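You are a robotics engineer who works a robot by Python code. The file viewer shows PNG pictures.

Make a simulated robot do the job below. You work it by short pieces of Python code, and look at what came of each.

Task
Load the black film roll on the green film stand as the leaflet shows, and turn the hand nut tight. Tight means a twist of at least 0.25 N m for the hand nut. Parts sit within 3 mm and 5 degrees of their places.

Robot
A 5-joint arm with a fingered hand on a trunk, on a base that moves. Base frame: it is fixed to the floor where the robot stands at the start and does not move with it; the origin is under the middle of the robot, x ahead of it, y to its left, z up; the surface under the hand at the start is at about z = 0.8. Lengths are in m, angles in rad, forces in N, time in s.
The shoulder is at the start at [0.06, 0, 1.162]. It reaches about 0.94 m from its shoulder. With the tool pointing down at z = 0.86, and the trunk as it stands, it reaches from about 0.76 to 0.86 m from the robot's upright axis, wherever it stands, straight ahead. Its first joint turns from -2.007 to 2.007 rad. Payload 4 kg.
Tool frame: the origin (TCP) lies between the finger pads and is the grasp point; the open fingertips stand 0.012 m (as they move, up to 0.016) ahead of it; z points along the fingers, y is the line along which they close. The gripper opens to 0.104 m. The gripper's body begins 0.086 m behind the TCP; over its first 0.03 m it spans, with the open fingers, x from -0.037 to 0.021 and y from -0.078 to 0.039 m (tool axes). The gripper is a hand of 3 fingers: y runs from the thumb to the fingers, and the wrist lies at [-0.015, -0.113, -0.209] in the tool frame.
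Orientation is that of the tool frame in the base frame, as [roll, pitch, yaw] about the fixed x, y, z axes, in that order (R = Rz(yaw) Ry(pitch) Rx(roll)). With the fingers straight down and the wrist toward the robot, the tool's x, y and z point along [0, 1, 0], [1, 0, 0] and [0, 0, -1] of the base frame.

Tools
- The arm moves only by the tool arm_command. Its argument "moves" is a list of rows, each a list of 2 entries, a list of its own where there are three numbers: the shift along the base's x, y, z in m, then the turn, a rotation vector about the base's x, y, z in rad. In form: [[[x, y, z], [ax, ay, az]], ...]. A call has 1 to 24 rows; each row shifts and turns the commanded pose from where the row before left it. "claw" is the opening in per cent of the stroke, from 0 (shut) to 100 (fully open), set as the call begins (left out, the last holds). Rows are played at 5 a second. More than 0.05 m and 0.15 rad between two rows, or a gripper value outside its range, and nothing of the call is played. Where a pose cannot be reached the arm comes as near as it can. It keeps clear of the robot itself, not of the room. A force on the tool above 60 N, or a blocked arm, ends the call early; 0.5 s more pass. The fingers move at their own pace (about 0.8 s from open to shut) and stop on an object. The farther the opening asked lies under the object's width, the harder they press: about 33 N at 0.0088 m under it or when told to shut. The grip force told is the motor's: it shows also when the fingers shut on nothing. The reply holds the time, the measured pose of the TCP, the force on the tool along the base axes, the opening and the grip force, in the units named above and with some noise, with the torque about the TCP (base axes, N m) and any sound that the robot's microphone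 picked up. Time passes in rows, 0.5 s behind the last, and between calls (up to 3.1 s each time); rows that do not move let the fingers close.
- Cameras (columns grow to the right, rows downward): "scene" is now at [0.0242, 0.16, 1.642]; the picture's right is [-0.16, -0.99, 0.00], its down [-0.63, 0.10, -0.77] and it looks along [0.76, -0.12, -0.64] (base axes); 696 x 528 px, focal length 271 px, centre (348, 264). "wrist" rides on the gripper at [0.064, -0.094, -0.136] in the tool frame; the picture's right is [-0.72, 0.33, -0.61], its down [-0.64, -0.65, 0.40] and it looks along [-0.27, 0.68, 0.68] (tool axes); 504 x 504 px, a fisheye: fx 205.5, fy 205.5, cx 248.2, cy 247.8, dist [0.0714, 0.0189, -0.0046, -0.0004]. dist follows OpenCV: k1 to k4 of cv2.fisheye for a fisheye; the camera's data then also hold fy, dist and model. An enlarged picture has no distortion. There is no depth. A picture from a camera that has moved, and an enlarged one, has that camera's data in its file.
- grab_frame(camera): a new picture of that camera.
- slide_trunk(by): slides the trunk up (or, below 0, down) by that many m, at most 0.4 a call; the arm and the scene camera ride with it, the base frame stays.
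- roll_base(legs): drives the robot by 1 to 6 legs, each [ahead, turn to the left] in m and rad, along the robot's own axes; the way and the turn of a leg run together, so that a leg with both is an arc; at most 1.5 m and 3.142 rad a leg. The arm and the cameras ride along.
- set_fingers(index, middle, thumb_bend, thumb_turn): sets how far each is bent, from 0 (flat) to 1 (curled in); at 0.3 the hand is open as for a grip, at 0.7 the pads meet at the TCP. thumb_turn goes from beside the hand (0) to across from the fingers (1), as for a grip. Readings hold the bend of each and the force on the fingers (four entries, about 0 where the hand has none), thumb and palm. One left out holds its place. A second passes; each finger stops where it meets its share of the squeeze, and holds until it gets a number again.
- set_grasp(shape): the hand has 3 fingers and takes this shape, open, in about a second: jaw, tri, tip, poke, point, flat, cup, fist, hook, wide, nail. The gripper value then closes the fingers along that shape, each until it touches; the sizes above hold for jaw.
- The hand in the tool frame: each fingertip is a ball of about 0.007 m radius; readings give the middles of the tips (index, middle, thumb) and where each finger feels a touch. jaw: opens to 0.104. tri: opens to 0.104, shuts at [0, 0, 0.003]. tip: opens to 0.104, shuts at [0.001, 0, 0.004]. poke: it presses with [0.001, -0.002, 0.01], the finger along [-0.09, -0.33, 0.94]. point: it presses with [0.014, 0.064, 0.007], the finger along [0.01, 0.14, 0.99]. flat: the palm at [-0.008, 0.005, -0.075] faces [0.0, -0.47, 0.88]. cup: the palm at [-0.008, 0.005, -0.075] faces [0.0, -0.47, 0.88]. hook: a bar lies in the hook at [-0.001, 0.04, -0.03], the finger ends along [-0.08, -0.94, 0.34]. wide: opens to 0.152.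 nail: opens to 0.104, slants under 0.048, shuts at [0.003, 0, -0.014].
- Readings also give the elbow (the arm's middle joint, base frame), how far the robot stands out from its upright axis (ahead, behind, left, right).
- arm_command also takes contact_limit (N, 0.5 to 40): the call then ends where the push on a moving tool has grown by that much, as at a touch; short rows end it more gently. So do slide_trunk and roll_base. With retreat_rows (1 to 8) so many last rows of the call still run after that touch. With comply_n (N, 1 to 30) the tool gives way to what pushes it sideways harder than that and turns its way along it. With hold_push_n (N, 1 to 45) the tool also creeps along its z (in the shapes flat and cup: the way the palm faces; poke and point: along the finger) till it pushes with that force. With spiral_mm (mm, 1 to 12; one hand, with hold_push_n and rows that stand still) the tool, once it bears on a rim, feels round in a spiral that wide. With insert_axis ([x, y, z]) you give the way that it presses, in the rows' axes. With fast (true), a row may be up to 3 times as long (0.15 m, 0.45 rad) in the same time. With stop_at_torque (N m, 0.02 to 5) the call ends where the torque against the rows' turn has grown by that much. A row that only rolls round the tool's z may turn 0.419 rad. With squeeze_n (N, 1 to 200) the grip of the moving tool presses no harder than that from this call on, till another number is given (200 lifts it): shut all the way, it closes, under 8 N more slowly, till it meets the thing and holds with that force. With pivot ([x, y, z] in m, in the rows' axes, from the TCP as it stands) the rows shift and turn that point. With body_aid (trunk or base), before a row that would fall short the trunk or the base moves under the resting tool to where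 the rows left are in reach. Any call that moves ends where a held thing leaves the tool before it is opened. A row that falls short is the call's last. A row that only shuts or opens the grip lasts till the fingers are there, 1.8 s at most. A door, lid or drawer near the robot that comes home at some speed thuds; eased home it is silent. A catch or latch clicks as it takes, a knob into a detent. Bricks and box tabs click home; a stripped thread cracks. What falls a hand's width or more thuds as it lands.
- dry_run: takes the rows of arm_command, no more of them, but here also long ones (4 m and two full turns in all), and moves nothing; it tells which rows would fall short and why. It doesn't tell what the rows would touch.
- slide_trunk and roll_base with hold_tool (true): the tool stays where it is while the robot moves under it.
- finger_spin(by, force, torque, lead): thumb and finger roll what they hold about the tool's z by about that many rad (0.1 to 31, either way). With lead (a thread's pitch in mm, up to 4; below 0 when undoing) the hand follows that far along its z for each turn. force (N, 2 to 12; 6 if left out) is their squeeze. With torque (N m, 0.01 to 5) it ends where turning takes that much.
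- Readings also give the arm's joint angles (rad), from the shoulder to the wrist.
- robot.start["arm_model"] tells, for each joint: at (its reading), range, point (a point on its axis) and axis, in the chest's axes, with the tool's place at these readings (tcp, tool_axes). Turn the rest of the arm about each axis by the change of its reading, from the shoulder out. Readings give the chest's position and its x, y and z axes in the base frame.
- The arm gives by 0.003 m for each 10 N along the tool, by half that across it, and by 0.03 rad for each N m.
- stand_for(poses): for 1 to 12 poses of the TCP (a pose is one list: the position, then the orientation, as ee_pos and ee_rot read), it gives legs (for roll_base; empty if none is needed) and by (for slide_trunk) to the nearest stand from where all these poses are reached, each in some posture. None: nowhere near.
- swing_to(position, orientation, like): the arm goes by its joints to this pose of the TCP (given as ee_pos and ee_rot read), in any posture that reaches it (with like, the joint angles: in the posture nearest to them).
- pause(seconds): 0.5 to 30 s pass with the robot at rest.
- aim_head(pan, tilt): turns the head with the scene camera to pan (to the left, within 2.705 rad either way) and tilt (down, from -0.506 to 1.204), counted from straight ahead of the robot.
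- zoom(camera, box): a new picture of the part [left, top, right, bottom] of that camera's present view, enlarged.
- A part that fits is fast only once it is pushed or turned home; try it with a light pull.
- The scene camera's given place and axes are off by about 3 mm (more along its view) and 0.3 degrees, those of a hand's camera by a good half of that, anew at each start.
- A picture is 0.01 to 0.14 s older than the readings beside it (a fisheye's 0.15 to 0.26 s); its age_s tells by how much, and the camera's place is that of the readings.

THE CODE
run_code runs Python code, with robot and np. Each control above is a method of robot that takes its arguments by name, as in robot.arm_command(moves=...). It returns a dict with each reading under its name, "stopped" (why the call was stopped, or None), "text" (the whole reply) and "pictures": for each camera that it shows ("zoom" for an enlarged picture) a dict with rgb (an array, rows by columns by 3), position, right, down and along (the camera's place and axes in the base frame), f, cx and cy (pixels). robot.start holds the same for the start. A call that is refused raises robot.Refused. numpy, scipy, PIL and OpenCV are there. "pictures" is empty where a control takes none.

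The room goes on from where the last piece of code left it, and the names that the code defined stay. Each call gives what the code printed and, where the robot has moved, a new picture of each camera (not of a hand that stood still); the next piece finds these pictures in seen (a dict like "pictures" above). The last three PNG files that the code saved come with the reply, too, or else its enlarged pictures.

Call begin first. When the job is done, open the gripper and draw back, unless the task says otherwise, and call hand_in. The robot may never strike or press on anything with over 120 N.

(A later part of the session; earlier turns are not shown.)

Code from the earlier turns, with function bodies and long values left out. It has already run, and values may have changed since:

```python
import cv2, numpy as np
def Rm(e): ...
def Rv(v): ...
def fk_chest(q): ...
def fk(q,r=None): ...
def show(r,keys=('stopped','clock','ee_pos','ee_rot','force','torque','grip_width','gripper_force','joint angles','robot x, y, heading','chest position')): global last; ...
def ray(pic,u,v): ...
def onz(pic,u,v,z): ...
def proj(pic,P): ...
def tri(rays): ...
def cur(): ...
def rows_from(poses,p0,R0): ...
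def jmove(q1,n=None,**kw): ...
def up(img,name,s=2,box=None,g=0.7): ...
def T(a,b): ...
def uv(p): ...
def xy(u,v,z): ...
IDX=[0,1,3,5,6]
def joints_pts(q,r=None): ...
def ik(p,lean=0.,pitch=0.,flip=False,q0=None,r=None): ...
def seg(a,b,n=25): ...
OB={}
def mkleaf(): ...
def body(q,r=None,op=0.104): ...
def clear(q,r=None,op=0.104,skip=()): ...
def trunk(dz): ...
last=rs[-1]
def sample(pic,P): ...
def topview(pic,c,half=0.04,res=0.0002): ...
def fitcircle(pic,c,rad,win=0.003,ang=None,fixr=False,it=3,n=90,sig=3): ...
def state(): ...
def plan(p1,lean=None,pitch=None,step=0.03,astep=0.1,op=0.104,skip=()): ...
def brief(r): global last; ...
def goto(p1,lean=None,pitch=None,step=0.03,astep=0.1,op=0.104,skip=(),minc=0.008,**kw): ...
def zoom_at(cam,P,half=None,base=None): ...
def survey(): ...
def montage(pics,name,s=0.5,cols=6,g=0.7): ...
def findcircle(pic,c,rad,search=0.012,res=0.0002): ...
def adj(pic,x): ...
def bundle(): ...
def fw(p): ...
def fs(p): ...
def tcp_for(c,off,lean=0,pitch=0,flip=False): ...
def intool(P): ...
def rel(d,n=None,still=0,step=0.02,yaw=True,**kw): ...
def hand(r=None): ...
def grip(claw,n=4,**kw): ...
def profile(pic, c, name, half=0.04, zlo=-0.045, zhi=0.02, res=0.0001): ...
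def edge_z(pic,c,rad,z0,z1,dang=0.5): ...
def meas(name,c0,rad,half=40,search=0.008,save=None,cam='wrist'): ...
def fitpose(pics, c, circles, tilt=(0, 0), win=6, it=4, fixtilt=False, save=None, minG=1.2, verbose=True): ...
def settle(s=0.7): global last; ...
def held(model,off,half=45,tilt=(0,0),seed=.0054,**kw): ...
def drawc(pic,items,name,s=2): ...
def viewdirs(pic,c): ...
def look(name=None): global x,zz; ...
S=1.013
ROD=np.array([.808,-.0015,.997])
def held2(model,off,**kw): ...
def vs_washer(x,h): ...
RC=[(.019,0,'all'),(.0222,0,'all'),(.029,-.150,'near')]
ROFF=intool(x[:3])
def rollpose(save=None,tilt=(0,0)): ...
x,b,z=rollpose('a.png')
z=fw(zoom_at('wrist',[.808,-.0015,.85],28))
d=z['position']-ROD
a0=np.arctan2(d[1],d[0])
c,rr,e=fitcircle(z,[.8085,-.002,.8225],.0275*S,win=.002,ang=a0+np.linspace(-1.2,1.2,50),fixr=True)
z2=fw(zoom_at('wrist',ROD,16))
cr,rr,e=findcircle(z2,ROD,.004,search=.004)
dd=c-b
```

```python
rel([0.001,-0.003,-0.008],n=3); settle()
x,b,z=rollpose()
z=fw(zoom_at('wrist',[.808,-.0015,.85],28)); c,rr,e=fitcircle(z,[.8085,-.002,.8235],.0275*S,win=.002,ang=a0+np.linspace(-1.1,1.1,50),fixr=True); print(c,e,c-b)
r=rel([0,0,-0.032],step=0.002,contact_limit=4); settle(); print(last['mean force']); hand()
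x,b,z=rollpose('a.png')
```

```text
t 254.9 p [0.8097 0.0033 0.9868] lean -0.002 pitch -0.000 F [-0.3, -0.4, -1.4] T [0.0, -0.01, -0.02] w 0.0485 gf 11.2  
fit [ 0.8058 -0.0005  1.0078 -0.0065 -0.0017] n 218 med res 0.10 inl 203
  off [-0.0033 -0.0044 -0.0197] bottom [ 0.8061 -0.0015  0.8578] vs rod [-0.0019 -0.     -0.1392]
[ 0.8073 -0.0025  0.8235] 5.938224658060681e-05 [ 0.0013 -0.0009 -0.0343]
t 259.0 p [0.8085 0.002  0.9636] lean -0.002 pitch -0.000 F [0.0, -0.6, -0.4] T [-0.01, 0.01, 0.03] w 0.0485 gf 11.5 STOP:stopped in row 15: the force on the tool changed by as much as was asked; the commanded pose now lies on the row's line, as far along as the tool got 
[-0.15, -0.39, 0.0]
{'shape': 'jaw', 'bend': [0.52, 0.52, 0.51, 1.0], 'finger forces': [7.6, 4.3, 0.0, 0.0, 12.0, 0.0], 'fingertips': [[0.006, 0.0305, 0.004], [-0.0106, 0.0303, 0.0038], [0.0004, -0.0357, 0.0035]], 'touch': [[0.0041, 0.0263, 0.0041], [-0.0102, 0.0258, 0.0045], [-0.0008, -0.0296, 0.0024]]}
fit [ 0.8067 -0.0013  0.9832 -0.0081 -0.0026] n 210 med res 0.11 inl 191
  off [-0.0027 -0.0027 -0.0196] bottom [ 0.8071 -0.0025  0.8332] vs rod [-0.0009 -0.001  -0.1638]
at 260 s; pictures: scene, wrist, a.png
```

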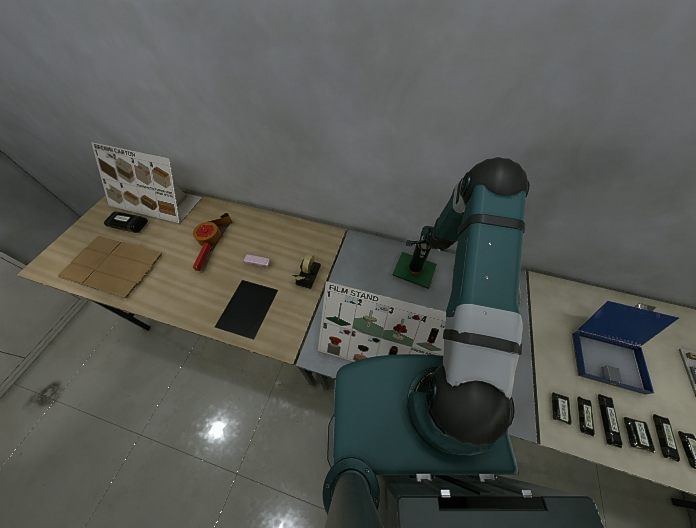

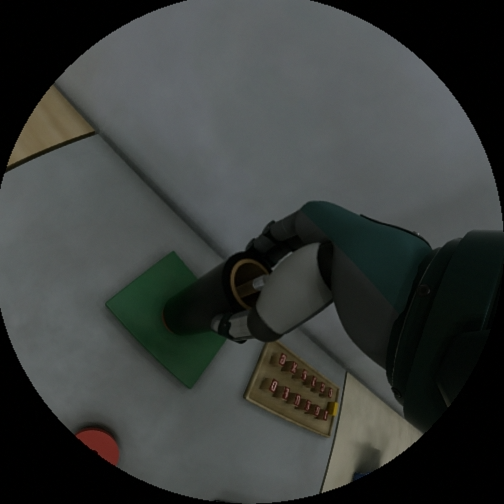

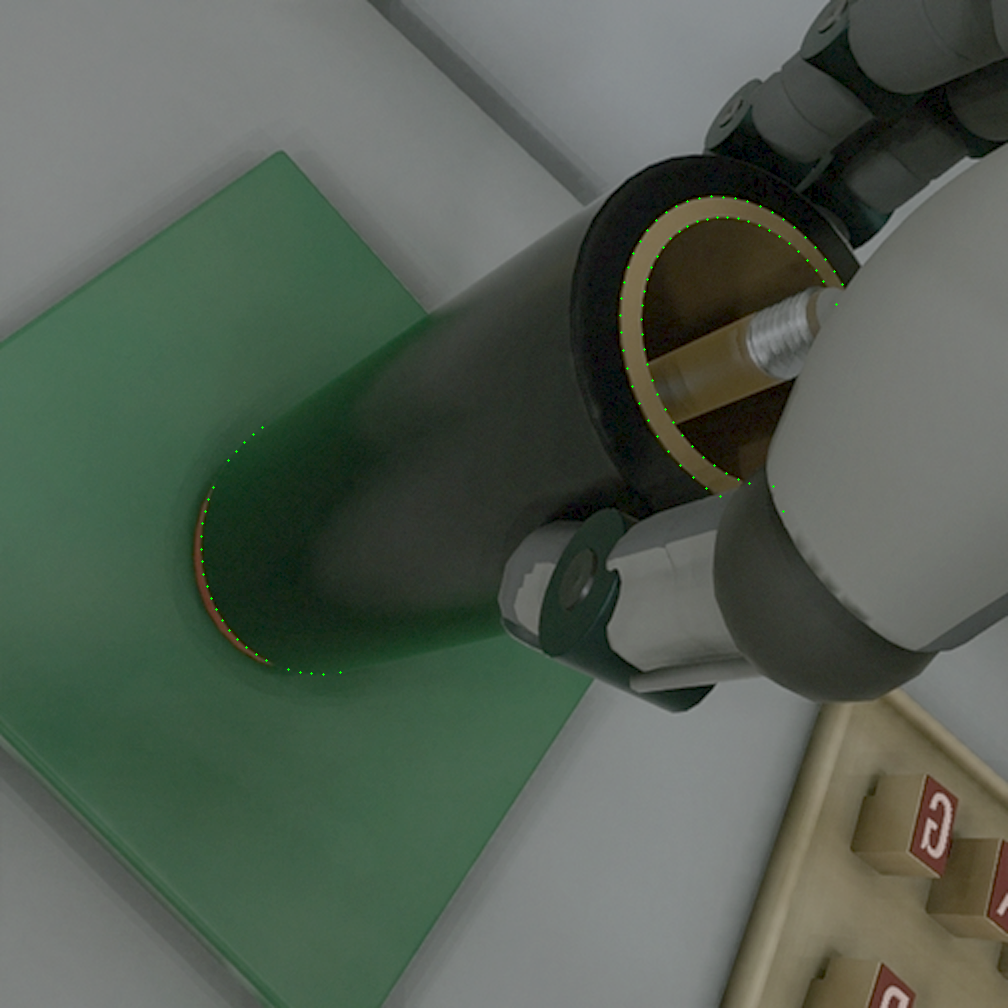

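```python
grip(60,n=3); grip(80,n=2)
rel([0,0,0.07],step=0.02,contact_limit=5); settle()
z=fw(zoom_at('wrist',ROD-[0,0,.015],45)); c,rr,e=findcircle(z,ROD-[0,0,.015],.019,search=.005); print('roll',c,rr)
cr,rr,e=findcircle(z,ROD+[0,0,.001],.004,search=.004); print('rod',cr,rr,e); up(z['rgb'],'a.png',1.5)
OB['roll']=(seg(np.array([.808,-.0015,.83]),np.array([.808,-.0015,.965])),0.031)
P2=np.array([.6135,-.0437,.8295]); NUT=np.array([.5795,.1288,.8225])
FL=-0.1
for n,P_ in (('plug2',P2),('nut',NUT)):
  for fl in (-0.1,0.1):
    for zt in (0.0,0.1,0.2,0.3):
        q0=np.array([0,1.3,0,1.3,0,1.1,-2.95*np.sign(fl)]); q,e=ik(P_+[0,0,zt],fl,q0=q0); print(n,fl,zt,q[IDX].round(2),round(e,4),clear(q,op=.07))
```

```text
t 261.1 p [0.8085 0.0021 0.9635] lean -0.002 pitch -0.000 F [1.3, 0.2, 0.4] T [0.03, -0.01, 0.02] w 0.0632 gf 0.0  
{'shape': 'jaw', 'bend': [0.46, 0.46, 0.46, 0.99], 'finger forces': [0.1, 0.1, 0.0, 0.1, 0.0, 0.0], 'fingertips': [[0.0067, 0.0384, 0.0037], [-0.0112, 0.0379, 0.0039], [-0.0006, -0.0389, 0.0033]]}
t 261.9 p [0.8085 0.0021 0.9636] lean -0.002 pitch -0.000 F [-0.1, 0.1, -0.5] T [-0.03, 0.0, 0.0] w 0.083 gf 0.0  
{'shape': 'jaw', 'bend': [0.38, 0.38, 0.38, 0.98], 'finger forces': [0.0, 0.1, 0.0, 0.1, 0.1, 0.1], 'fingertips': [[0.0064, 0.0478, 0.0044], [-0.0107, 0.0481, 0.0044], [-0.0004, -0.049, 0.0033]]}
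t 265.1 p [0.8078 0.0023 1.0332] lean -0.002 pitch -0.000 F [0.0, 0.2, 0.3] T [-0.03, 0.02, -0.04] w 0.083 gf 0.1  
roll [ 0.8081 -0.0019  0.982 ] 0.01908736876015299
rod [ 0.8079 -0.0021  0.998 ] 0.004565660080463935 0.00011337946119485904
plug2 -0.1 0.0 [0.14 1.46 1.34 0.99 2.98] 0.0 {'leaf': (0.034, 'fing'), 'rod': (0.046, 'fore'), 'roll': (0.039, 'fore'), 'wall': (0.179, 'fore')}
plug2 -0.1 0.1 [0.14 1.19 1.58 1.03 2.98] 0.0 {'leaf': (0.063, 'fing'), 'rod': (0.09, 'cam'), 'roll': (0.085, 'cam'), 'wall': (0.179, 'fore')}
plug2 -0.1 0.2 [0.14 0.93 1.72 1.14 2.98] 0.0 {'leaf': (0.043, 'fing'), 'rod': (0.144, 'thumb'), 'roll': (0.129, 'thumb'), 'wall': (0.179, 'fore')}
plug2 -0.1 0.3 [0.14 0.7  1.78 1.31 2.98] 0.0 {'leaf': (0.059, 'fing'), 'rod': (0.188, 'thumb'), 'roll': (0.186, 'thumb'), 'wall': (0.179, 'fore')}
plug2 0.1 0.0 [ 0.1   1.48  1.32  1.   -2.98] 0.0 {'leaf': (0.041, 'fing'), 'rod': (0.048, 'fore'), 'roll': (0.04, 'fore'), 'wall': (0.178, 'fore')}
plug2 0.1 0.1 [ 0.1   1.2   1.56  1.04 -2.98] 0.0 {'leaf': (0.067, 'fing'), 'rod': (0.105, 'cam'), 'roll': (0.101, 'wrist'), 'wall': (0.178, 'fore')}
plug2 0.1 0.2 [ 0.1   0.94  1.71  1.14 -2.98] 0.0 {'leaf': (0.041, 'fing'), 'rod': (0.142, 'thumb'), 'roll': (0.127, 'thumb'), 'wall': (0.178, 'fore')}
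plug2 0.1 0.3 [ 0.1   0.72  1.77  1.31 -2.98] 0.0 {'leaf': (0.058, 'fing'), 'rod': (0.186, 'thumb'), 'roll': (0.185, 'thumb'), 'wall': (0.178, 'fore')}
nut -0.1 0.0 [-0.27  1.59  1.01  1.19  2.98] 0.0 {'leaf': (0.047, 'fing'), 'rod': (0.161, 'cam'), 'roll': (0.136, 'cam'), 'wall': (0.195, 'cam')}
nut -0.1 0.1 [-0.27  1.3   1.3   1.2   2.98] 0.0 {'leaf': (0.073, 'fing'), 'rod': (0.168, 'cam'), 'roll': (0.155, 'cam'), 'wall': (0.195, 'cam')}
nut -0.1 0.2 [-0.27  1.06  1.46  1.28  2.98] 0.0 {'leaf': (0.054, 'fing'), 'rod': (0.214, 'cam'), 'roll': (0.212, 'cam'), 'wall': (0.195, 'cam')}
nut -0.1 0.3 [-0.27  0.84  1.53  1.42  2.98] 0.0 {'leaf': (0.061, 'fing'), 'rod': (0.27, 'thumb'), 'roll': (0.261, 'thumb'), 'wall': (0.195, 'cam')}
nut 0.1 0.0 [-0.3   1.61  0.97  1.21 -2.98] 0.0 {'leaf': (0.038, 'fing'), 'rod': (0.164, 'cam'), 'roll': (0.139, 'cam'), 'wall': (0.205, 'fore')}
nut 0.1 0.1 [-0.3   1.32  1.27  1.21 -2.98] 0.0 {'leaf': (0.065, 'fing'), 'rod': (0.175, 'cam'), 'roll': (0.163, 'cam'), 'wall': (0.205, 'fore')}
nut 0.1 0.2 [-0.3   1.07  1.44  1.29 -2.98] 0.0 {'leaf': (0.045, 'fing'), 'rod': (0.225, 'cam'), 'roll': (0.214, 'thumb'), 'wall': (0.205, 'fore')}
nut 0.1 0.3 [-0.3   0.86  1.51  1.43 -2.98] 0.0 {'leaf': (0.057, 'fing'), 'rod': (0.261, 'thumb'), 'roll': (0.253, 'thumb'), 'wall': (0.205, 'fore')}
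at 266 s; pictures: scene, wrist, a.png
```

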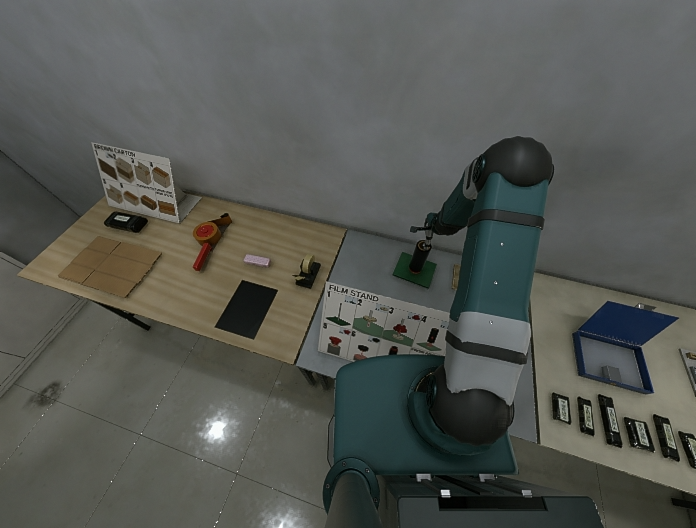

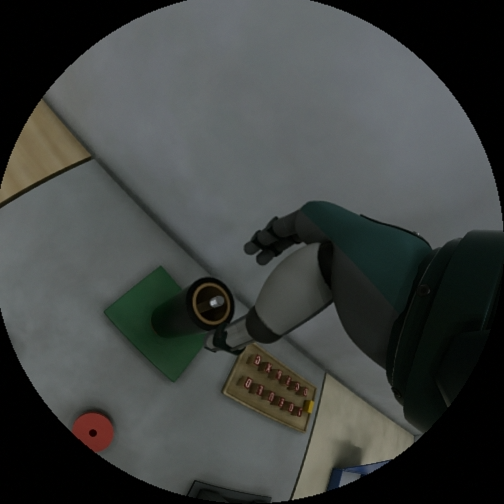

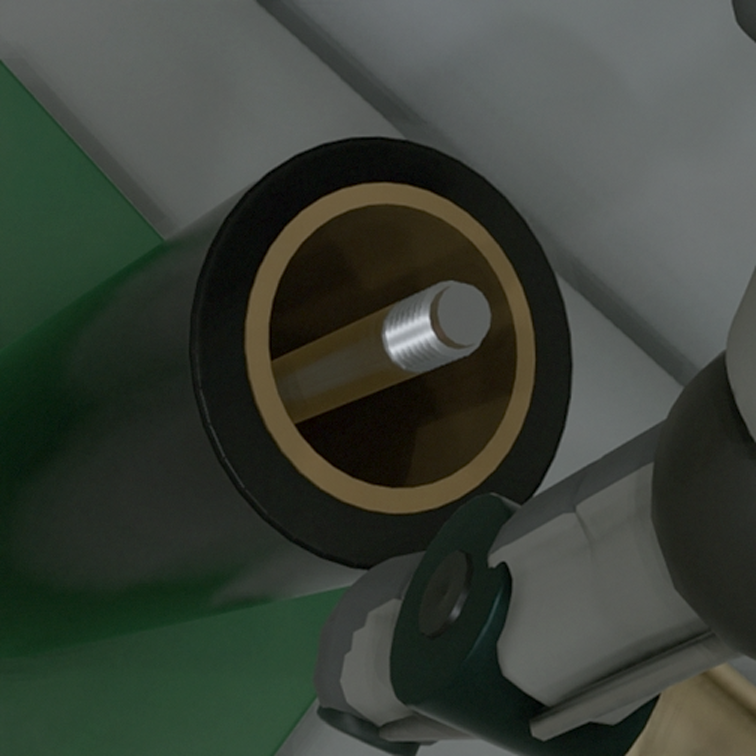

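```python
def jcheck(q1,op=.104,n=20):
    q0=np.array(last['joint angles']); worst={}; zs=[]
    for s in np.linspace(0,1,n):
        q=q0+(np.array(q1)-q0)*s; zs.append(fk(q)[0][2])
        for k,v in clear(q,op=op).items(): worst[k]=min(worst.get(k,(9,'')),v)
    print(worst,'min z',min(zs)); return min(v[0] for v in worst.values())
def jgo(q1,op=.104,minc=.03,astep=.14):
    assert jcheck(q1,op)>minc
    q0=np.array(last['joint angles']); q1=np.array(q1,float)
    for n in range(1,300):
        rows=rows_from([fk(q0+(q1-q0)*(i+1)/n) for i in range(n)],*fk(q0))
        if max(np.linalg.norm(a) for a,b in rows)<0.04 and max(np.linalg.norm(b) for a,b in rows)<astep: break
    k=int(np.ceil(n/24)); m=int(np.ceil(n/k))
    for i in range(0,n,m):
        r=robot.arm_command(moves=rows[i:i+m]); brief(r)
        if r['stopped']: break
    return r
FL=-0.12
goto([.74,-.02,1.19],0,0,op=.085)
grip(68,n=2)
qf,e=ik(np.array([.62,-.04,1.19]),FL,q0=[0,.8,0,1.6,0,1.3,2.9]); print(qf,e)
jgo(qf,op=.072); print(last['joint angles'])
JP=np.array([-.0025,-.001,.0035])
def tcpf(c,off,lean,pitch=0):
    p=np.array(c,float); q=np.array(last['joint angles'])
    for i in range(3):
        q,e=ik(p,lean,pitch,q0=q); p=np.array(c)-fk(q)[1]@np.array(off)
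    return p
goto(tcpf(P2+[0.004,0,.13],JP,FL),FL,0,op=.072,step=.02,contact_limit=6); settle()
PIN=JP
c,pic=meas('plug2',P2,.0055,half=50,save='a.png')
```

```text
t 267.6 p [ 0.7433 -0.0176  1.1911] lean 0.005 pitch -0.002 F [0.7, 0.2, 0.4] T [0.02, -0.01, 0.0] w 0.083 gf 0.1  
t 268.8 p [ 0.7429 -0.0176  1.1912] lean 0.005 pitch -0.002 F [-0.3, -0.1, 0.2] T [-0.01, 0.01, 0.0] w 0.0707 gf 0.1  
{'shape': 'jaw', 'bend': [0.43, 0.43, 0.43, 0.99], 'finger forces': [0.0, 0.0, 0.1, 0.0, 0.1, 0.1], 'fingertips': [[0.0067, 0.0432, 0.0037], [-0.0107, 0.0421, 0.0046], [-0.0005, -0.0433, 0.0032]]}
[0.1353 0.6002 0.     1.7469 0.     1.4499 2.9439] 4.504566481108475e-11
{'leaf': (0.107, 'fing'), 'rod': (0.147, 'fing'), 'roll': (0.153, 'fing'), 'wall': (0.148, 'fing')} min z 1.1646422110858254
t 273.8 p [ 0.6195 -0.0426  1.1892] lean -0.122 pitch 0.005 F [0.9, -0.2, 0.4] T [0.05, 0.0, 0.02] w 0.0709 gf 0.1  
[0.141, 0.6, 0.0, 1.749, 0.0, 1.45, 2.943]
t 283.4 p [ 0.6179 -0.0479  0.9622] lean -0.121 pitch -0.006 F [0.5, -0.5, -0.6] T [0.0, 0.02, 0.03] w 0.0709 gf 0.1  
plug2 wrist [ 0.6136 -0.043   0.8295] r 0.00540 e 0.00002 rel pinch [-0.0041  0.0018 -0.13  ] (across -0.0035 along 0.0027)
at 284 s; pictures: scene, wrist, a.png
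```

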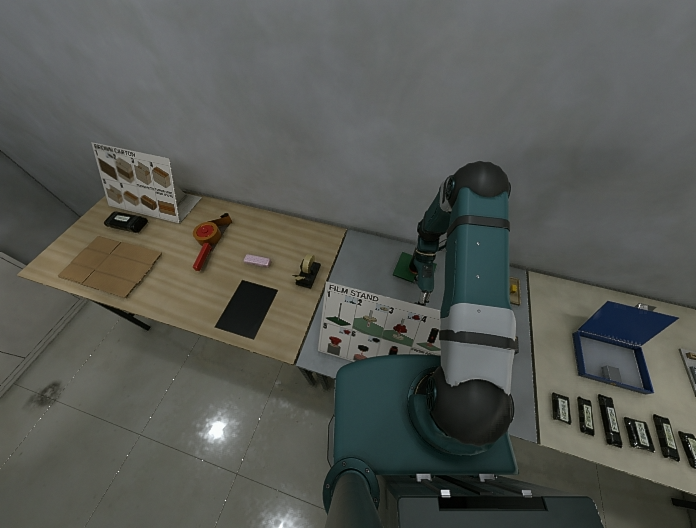

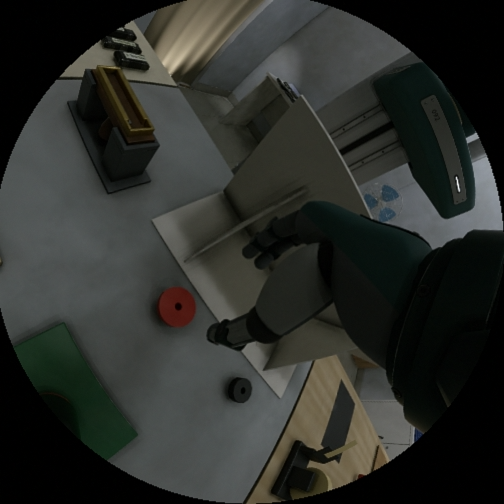

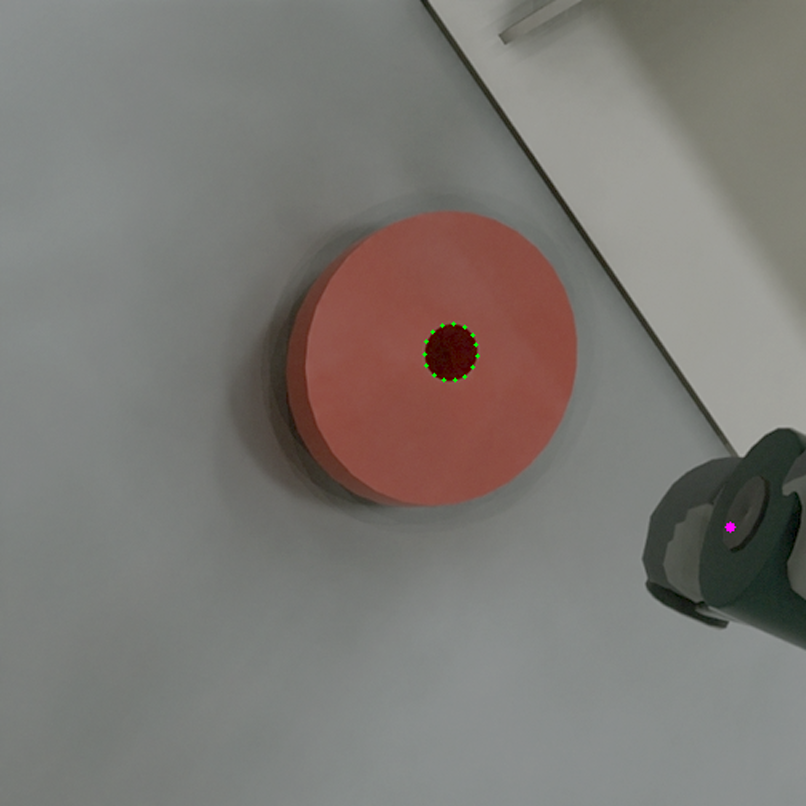

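```python
P2=np.array([.6136,-.0432,.8295])
goto(tcpf(P2+[0,0,.03],JP,FL),FL,0,op=.072,step=.015,contact_limit=4); settle()
c,pic=meas('plug2',P2,.0055,half=50,save='a.png')
P2C=[(.0054*S,0,'all'),(.0275*S,0,'all'),(.0275*S,-.0088,'near')]
x=fitpose(pic,c,P2C,win=5)
z=zoom_at('scene',[.72,-.01,1.0]); up(z['rgb'],'b.png',1.5,g=.55)
```

```text
t 288.7 p [ 0.6148 -0.0457  0.8631] lean -0.117 pitch 0.006 F [0.5, -0.4, 0.2] T [-0.04, 0.01, -0.02] w 0.0709 gf 0.1  
plug2 wrist [ 0.6134 -0.0412  0.8295] r 0.00545 e 0.00002 rel pinch [-0.0009  0.0014 -0.0305] (across -0.0017 along 0.0001)
fit [ 0.6136 -0.0412  0.8297  0.0014 -0.0023] n 214 med res 0.20 inl 195
at 289 s; pictures: scene, wrist, a.png, b.png
```

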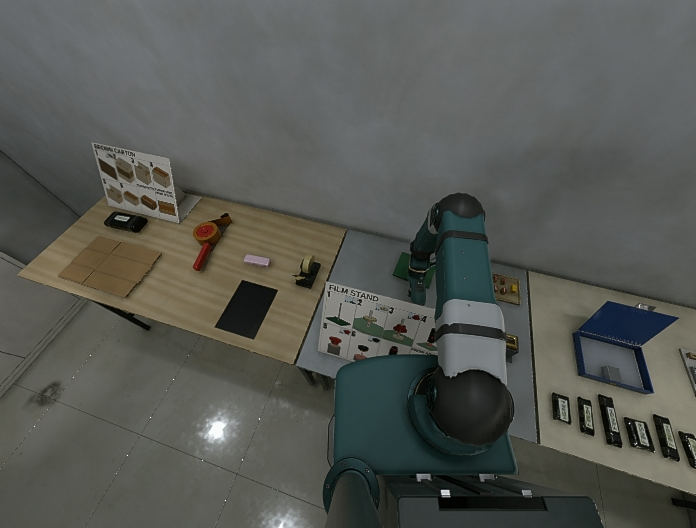

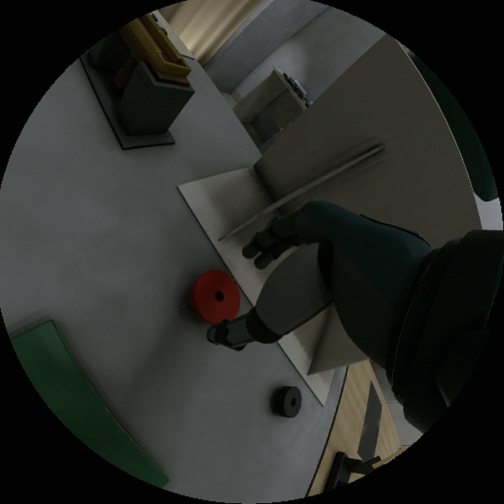

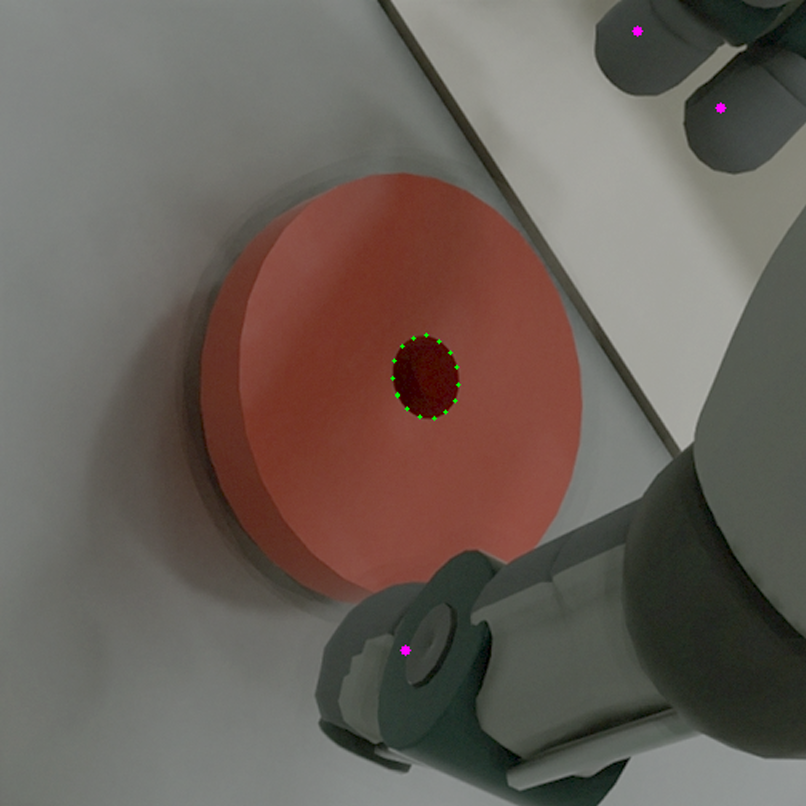

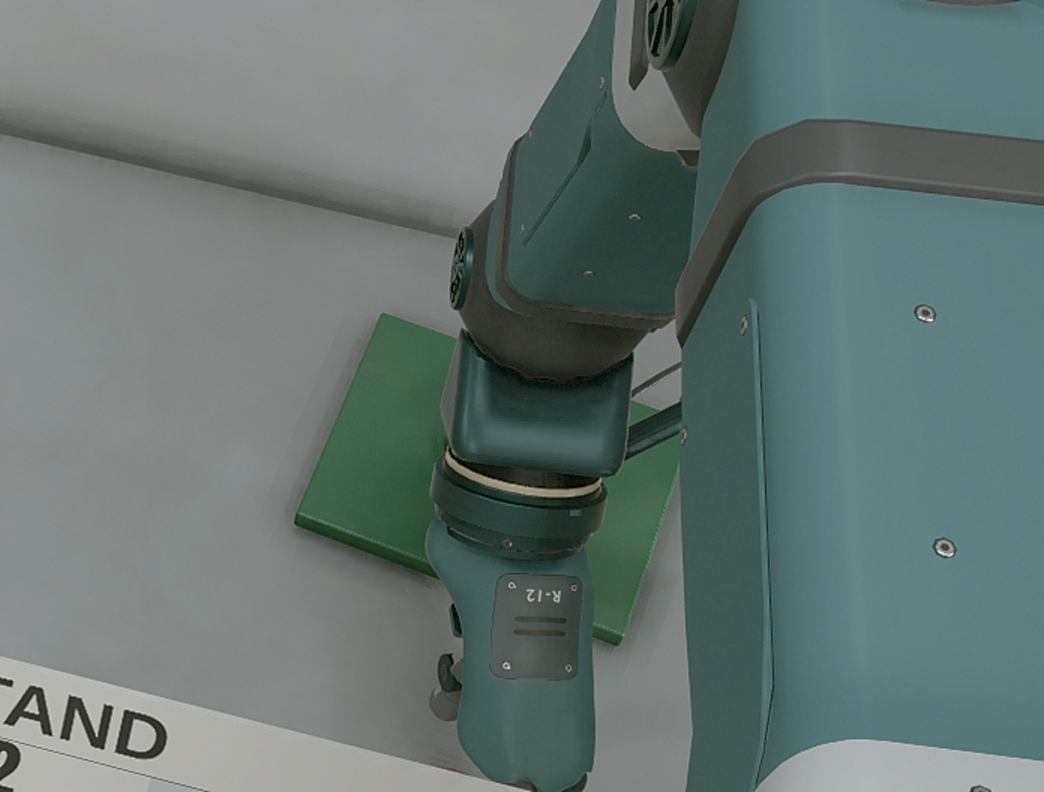

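```python
r=rel([-0.0008,0.0005,-0.0338],step=0.004,contact_limit=3); settle()
c,pic=meas('plug2',P2,.0055,half=50)
if not r['stopped'] and np.linalg.norm((c-(cur()[0]+cur()[1]@JP))[:2])<0.003:
    grip(58,n=2); grip(0,n=5,squeeze_n=8); settle(); hand()
    c,pic=meas('plug2',P2,.0055,half=50); x=fitpose(pic,c,P2C,win=6,save='a.png')
```

```text
t 291.8 p [ 0.6121 -0.0447  0.8281] lean -0.115 pitch 0.006 F [1.0, 0.3, 0.1] T [-0.01, -0.03, 0.0] w 0.0709 gf 0.1  
plug2 wrist [ 0.6142 -0.0413  0.8295] r 0.00542 e 0.00002 rel pinch [0.0025 0.0003 0.0045] (across 0.0009 along -0.0024)
t 293.7 p [ 0.6122 -0.0446  0.8282] lean -0.115 pitch 0.006 F [0.5, 0.4, 0.1] T [0.0, -0.01, -0.01] w 0.0601 gf 0.1  
{'shape': 'jaw', 'bend': [0.47, 0.47, 0.47, 1.0], 'finger forces': [0.0, 0.0, 0.1, 0.1, 0.1, 0.1], 'fingertips': [[0.0063, 0.0368, 0.004], [-0.0108, 0.0366, 0.0043], [0.0002, -0.0379, 0.0027]]}
t 295.6 p [ 0.6121 -0.0446  0.8281] lean -0.115 pitch 0.006 F [-0.7, 0.5, -0.1] T [0.02, -0.03, -0.04] w 0.0473 gf 8.5  
{'shape': 'jaw', 'bend': [0.52, 0.52, 0.51, 1.0], 'finger forces': [4.8, 2.7, 0.0, 0.1, 7.5, 0.0], 'fingertips': [[0.0058, 0.0301, 0.0042], [-0.0111, 0.0301, 0.0045], [-0.0005, -0.0333, 0.0028]], 'touch': [[0.0053, 0.0255, 0.004], [-0.009, 0.0254, 0.0041], [0.0, -0.0274, 0.0028]]}
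{'shape': 'jaw', 'bend': [0.52, 0.52, 0.51, 1.0], 'finger forces': [4.8, 2.8, 0.0, 0.0, 7.6, 0.1], 'fingertips': [[0.0058, 0.0301, 0.0042], [-0.0111, 0.0301, 0.0045], [-0.0005, -0.0333, 0.0028]], 'touch': [[0.0051, 0.0261, 0.0041], [-0.0091, 0.0251, 0.0041], [0.0002, -0.0281, 0.0034]]}
plug2 wrist [ 0.6127 -0.0421  0.8295] r 0.00543 e 0.00002 rel pinch [ 0.001  -0.0006  0.0046] (across 0.0010 along -0.0006)
fit [ 0.6126 -0.0421  0.8294 -0.     -0.0022] n 167 med res 0.28 inl 138
at 296 s; pictures: scene, wrist, a.png
```

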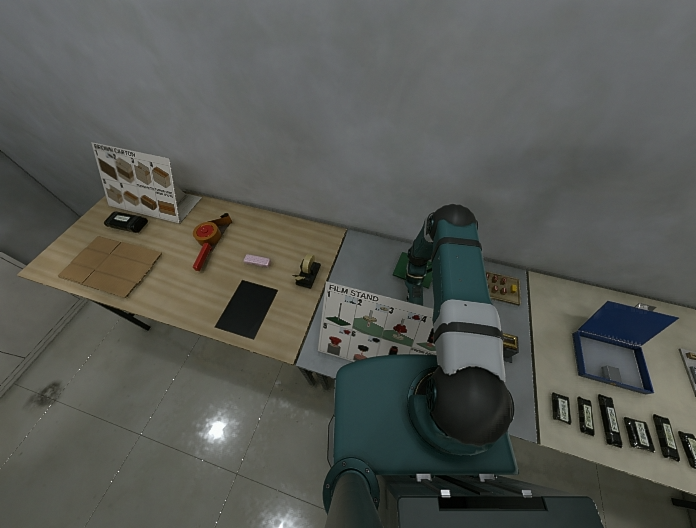

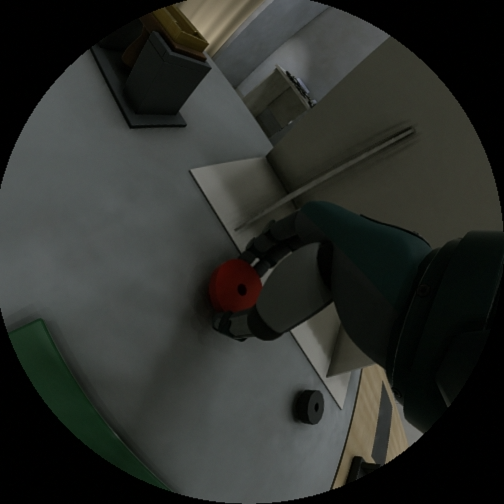

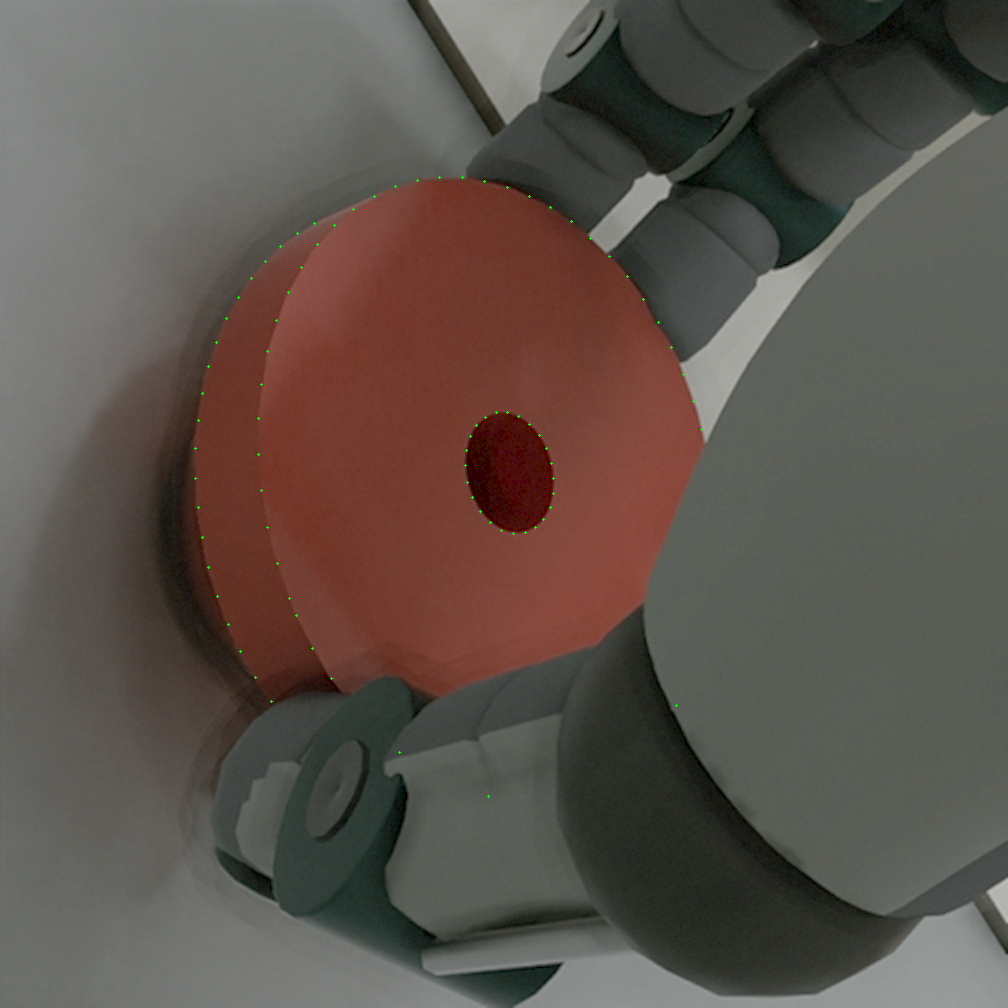

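```python
P2OFF=intool(x[:3])
rel([0,0,0.02],step=0.005); settle(); hand()
x,P2OFF,est,z=held2(P2C,P2OFF,half=50,win=8,it=5)
goto([.622,-.043,.95],FL,0,op=.056,step=.02)
goto([.625,-.04,1.2],FL,0,op=.056,step=.025); settle(); hand()
x,P2OFF,est,z=held2(P2C,P2OFF,half=50,win=8,it=5)
```

```text
t 297.6 p [ 0.6115 -0.0447  0.8474] lean -0.115 pitch 0.006 F [0.2, -0.5, 0.3] T [0.0, 0.01, -0.01] w 0.0473 gf 8.2  
{'shape': 'jaw', 'bend': [0.52, 0.52, 0.51, 1.0], 'finger forces': [4.8, 2.8, 0.0, 0.1, 7.7, 0.0], 'fingertips': [[0.0058, 0.0301, 0.0042], [-0.0111, 0.0301, 0.0045], [-0.0005, -0.0333, 0.0028]], 'touch': [[0.005, 0.0253, 0.0036], [-0.009, 0.0249, 0.0039], [0.0002, -0.028, 0.0033]]}
fit [ 0.613  -0.0417  0.8518 -0.0011 -0.0006] n 165 med res 0.20 inl 141
in tool [-0.0024 -0.0027 -0.0043] cam in tool [ 0.0644 -0.0968 -0.1401]
   off [-0.0027 -0.0007 -0.002 ] est [ 0.612  -0.0419  0.8507]
t 300.0 p [ 0.6237 -0.042   0.9515] lean -0.117 pitch 0.006 F [-0.3, 0.8, -0.6] T [0.03, 0.0, 0.01] w 0.0473 gf 7.7  
t 302.5 p [ 0.6246 -0.0406  1.1983] lean -0.125 pitch -0.006 F [-0.7, -0.8, -1.3] T [-0.02, 0.02, -0.01] w 0.0475 gf 7.8  
{'shape': 'jaw', 'bend': [0.52, 0.52, 0.51, 1.0], 'finger forces': [4.8, 2.8, 0.0, 0.0, 7.5, 0.0], 'fingertips': [[0.0058, 0.0301, 0.0042], [-0.0111, 0.0301, 0.0045], [-0.0005, -0.0333, 0.0028]], 'touch': [[0.0065, 0.0255, 0.0039], [-0.008, 0.0253, 0.0042], [0.0007, -0.0277, 0.0026]]}
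fit [ 0.6249 -0.0392  1.2014  0.0111 -0.0045] n 169 med res 0.28 inl 142
in tool [-0.0015 -0.0011 -0.0031] cam in tool [ 0.0654 -0.0952 -0.1392]
   off [-0.0027 -0.0008 -0.0017] est [ 0.6244 -0.0387  1.2008]
at 303 s; pictures: scene, wrist, 478_zoom.png, 483_zoom.png
```

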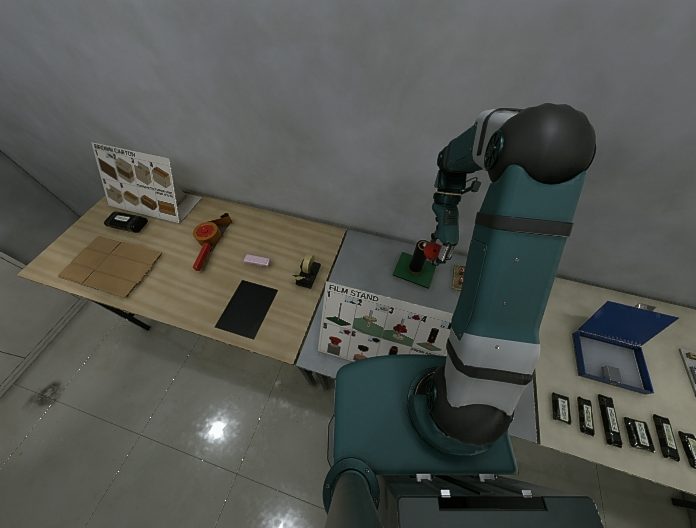

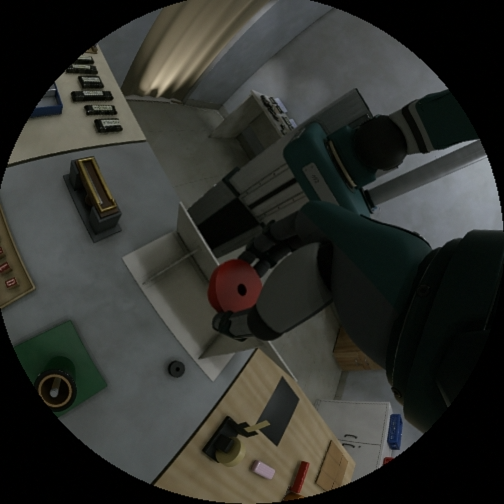

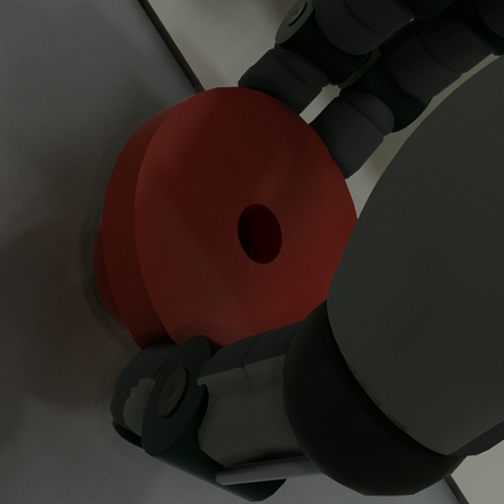

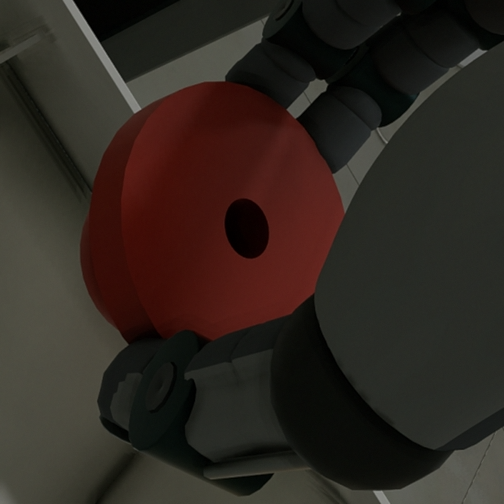

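```python
FL=-0.117
qs,e=ik(np.array([.74,-.02,1.2]),FL,0.004,q0=[.2,.6,0,1.9,0,0,-.2]); print(qs,e)
jgo(qs,op=.056,astep=.11); settle(); hand()
x,P2OFF,est,z=held2(P2C,P2OFF,half=50,win=8,it=5)
ROD=np.array([.808,-.0017,.998])
goto(tcpf(ROD+[0,0,.029+.03],P2OFF,FL,.004),FL,.004,op=.056,step=.02); settle()
x,P2OFF,est,z=held2(P2C,P2OFF,half=50,win=8,it=5)
z=fw(zoom_at('wrist',ROD+[0,0,.01],55)); up(z['rgb'],'a.png',2,g=.55)
```

```text
[ 0.2096  0.3447  0.      2.148   0.     -0.0098 -0.1922] 5.204264061821118e-09
{'leaf': (0.122, 'fing'), 'rod': (0.162, 'fing'), 'roll': (0.168, 'fing'), 'wall': (0.159, 'fing')} min z 1.174569503174417
t 307.4 p [0.68   0.0118 1.1749] lean 0.018 pitch -0.641 F [0.5, 0.3, -0.5] T [0.03, 0.0, -0.01] w 0.0475 gf 8.1  
t 310.9 p [ 0.7391 -0.0213  1.1999] lean -0.122 pitch 0.008 F [0.0, -0.1, 0.0] T [-0.01, 0.0, 0.02] w 0.0475 gf 8.1  
{'shape': 'jaw', 'bend': [0.52, 0.52, 0.51, 1.0], 'finger forces': [4.7, 2.8, 0.1, 0.1, 7.5, 0.0], 'fingertips': [[0.0058, 0.0301, 0.0042], [-0.0111, 0.0301, 0.0045], [-0.0005, -0.0333, 0.0028]], 'touch': [[0.0062, 0.0249, 0.0035], [-0.0093, 0.0253, 0.0042], [0.0, -0.0284, 0.0037]]}
fit [ 0.7403 -0.0239  1.1994 -0.005  -0.0059] n 160 med res 0.28 inl 125
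in tool [-0.0015 -0.0001 -0.0007] cam in tool [ 0.0655 -0.0942 -0.1364]
   off [-0.0029 -0.0007 -0.0021] est [ 0.7403 -0.0246  1.2002]
t 313.9 p [0.8062 0.0043 1.0562] lean -0.115 pitch 0.005 F [-0.2, 0.5, -0.1] T [0.01, 0.0, 0.0] w 0.0475 gf 7.9  
fit [0.8068 0.0008 1.0582 0.     0.0031] n 166 med res 0.23 inl 139
in tool [-0.0037 -0.001  -0.0016] cam in tool [ 0.0628 -0.0949 -0.138 ]
   off [-0.0024 -0.001  -0.0014] est [0.8066 0.0014 1.058 ]
at 315 s; pictures: scene, wrist, a.png
```

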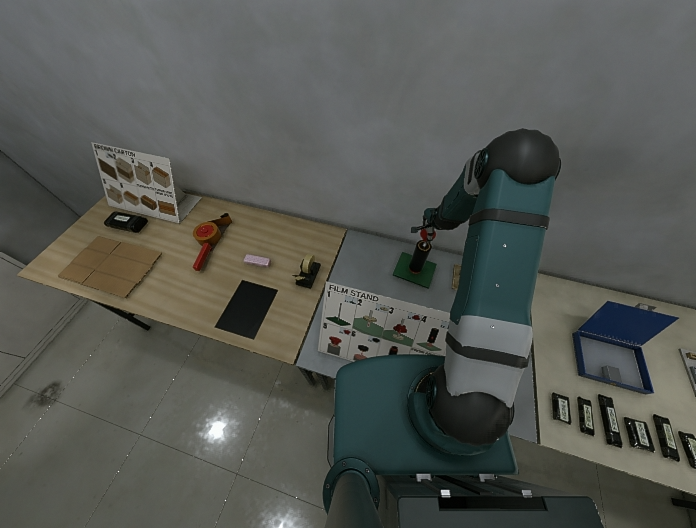

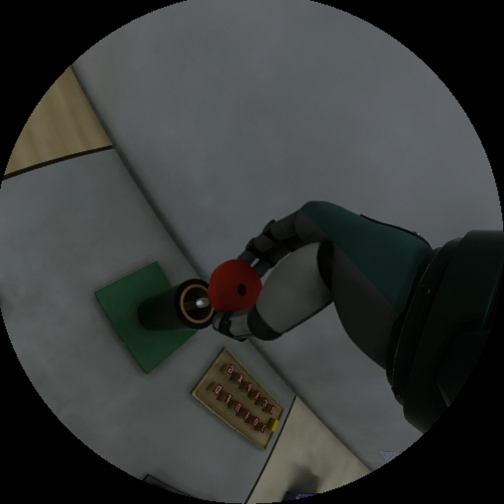

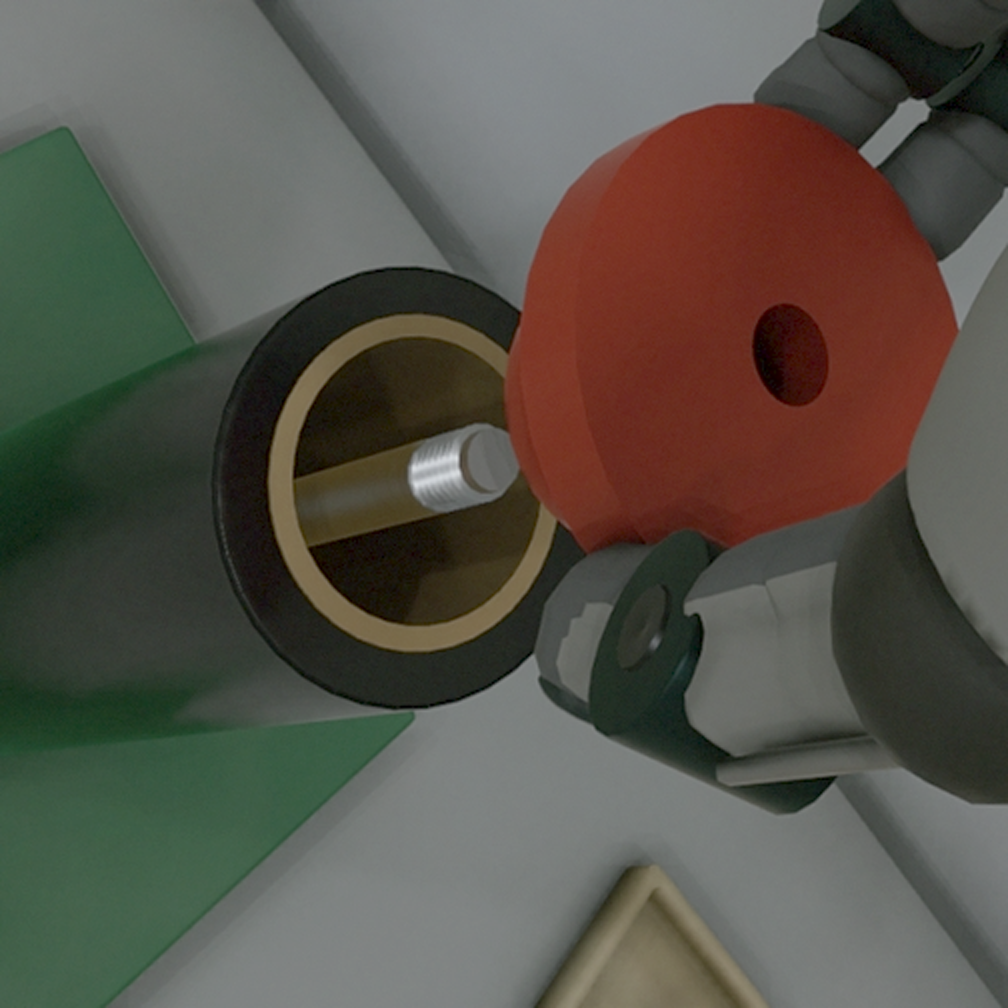

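```python
RT=[(.019*1.007,0,'all'),(.0222*1.007,0,'all')]
def rolltop(part='all'):
    z=fw(zoom_at('wrist',ROD-[0,0,.016],34)); 
    d=z['position']-ROD; a0=np.arctan2(d[1],d[0])
    c,rr,e=fitcircle(z,ROD-[0,0,.016],.0223,win=.0022,ang=a0+np.linspace(-1.3,1.3,50),fixr=True)
    xr=fitpose(z,c,[(a,b,part) for a,b,_ in RT],fixtilt=True,win=5,verbose=False); return xr[:3],c,z
xr,c,z=rolltop(); print('roll',xr,c)
zz=fw(zoom_at('wrist',ROD,14)); d=zz['position']-ROD; a0=np.arctan2(d[1],d[0])
print('tip',fitcircle(zz,onz(fw(zoom_at('wrist',ROD+[0,0,.01],55)),492/2,460/2,xr[2]+.016),.004,win=.0005,ang=a0+np.linspace(-2,2,50)))
rel([0.0013,-0.003,-0.008],n=3); E=[]
for i in range(4):
    settle(); x,o,est,z=held2(P2C,P2OFF,half=50,win=8,it=5,verbose=False); xr,c,z=rolltop('near'); b=Rv([x[3],x[4],0])@np.array([0,0,-.029])
    print('   tilt',x[3:],'roll',xr,'bottom-roll',x[:3]+b-xr,'fixed z',x[:3]+b-c,'est-ROD',est+b-ROD)
    if i<3: rel([0,0,-0.006])
```

```text
roll [ 0.8085 -0.0018  0.9808] [ 0.8079 -0.0016  0.982 ]
tip (array([ 0.8091, -0.0022,  0.9968]), np.float64(0.004079688391776042), 4.231644926474534e-05)
t 315.6 p [0.8074 0.0003 1.0474] lean -0.115 pitch 0.002 F [-0.4, -0.1, 0.2] T [0.0, -0.01, -0.01] w 0.0475 gf 8.1  
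in tool [-0.0039 -0.0018 -0.0023] cam in tool [ 0.0627 -0.0959 -0.1384]
   off [-0.0025 -0.0008 -0.0017] est [ 0.8075 -0.0029  1.0501]
   tilt [-0.0007  0.0035] roll [ 0.8088 -0.0029  0.9803] bottom-roll [-0.0016 -0.0009  0.0411] fixed z [-0.0008 -0.0011  0.0394] est-ROD [-0.0006 -0.0012  0.0231]
t 317.0 p [0.8074 0.0004 1.041 ] lean -0.115 pitch 0.002 F [-0.1, -0.7, -0.6] T [0.0, -0.04, -0.03] w 0.0475 gf 8.7  
in tool [-0.0019  0.0006 -0.0034] cam in tool [ 0.064  -0.0937 -0.1395]
   off [-0.0019 -0.0005 -0.0017] est [ 0.8081 -0.0011  1.0436]
   tilt [0.0012 0.0042] roll [0.8103 0.0001 0.9809] bottom-roll [-0.0018 -0.0009  0.0346] fixed z [-0.0013 -0.0011  0.0335] est-ROD [-0.      0.0006  0.0166]
t 318.5 p [ 0.8067 -0.0001  1.0348] lean -0.115 pitch 0.002 F [0.1, -0.2, 0.6] T [0.01, 0.01, -0.01] w 0.0475 gf 7.6  
in tool [-0.0031 -0.0003 -0.0009] cam in tool [ 0.0635 -0.0943 -0.1369]
   off [-0.0025 -0.0008 -0.0018] est [ 0.8073 -0.0027  1.0366]
   tilt [-0.0022  0.0045] roll [ 0.8093 -0.0023  0.9791] bottom-roll [-0.0017 -0.0007  0.0281] fixed z [-0.0002 -0.0011  0.0252] est-ROD [-0.0008 -0.0011  0.0096]
t 319.9 p [0.8065 0.0015 1.0295] lean -0.115 pitch 0.002 F [0.7, -0.2, -0.6] T [-0.01, -0.03, 0.03] w 0.0475 gf 8.0  
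in tool [-0.0047 -0.0006 -0.0012] cam in tool [ 0.0619 -0.0948 -0.1376]
   off [-0.0025 -0.0007 -0.0014] est [ 0.8073 -0.0018  1.0311]
   tilt [-0.0023  0.0029] roll [ 0.8092 -0.0026  0.9802] bottom-roll [-0.0015 -0.0004  0.022 ] fixed z [-0.0004 -0.0007  0.0201] est-ROD [-0.0008 -0.0002  0.0041]
at 321 s; pictures: scene, wrist, 520_zoom.png, 524_zoom.png, 526_zoom.png
```

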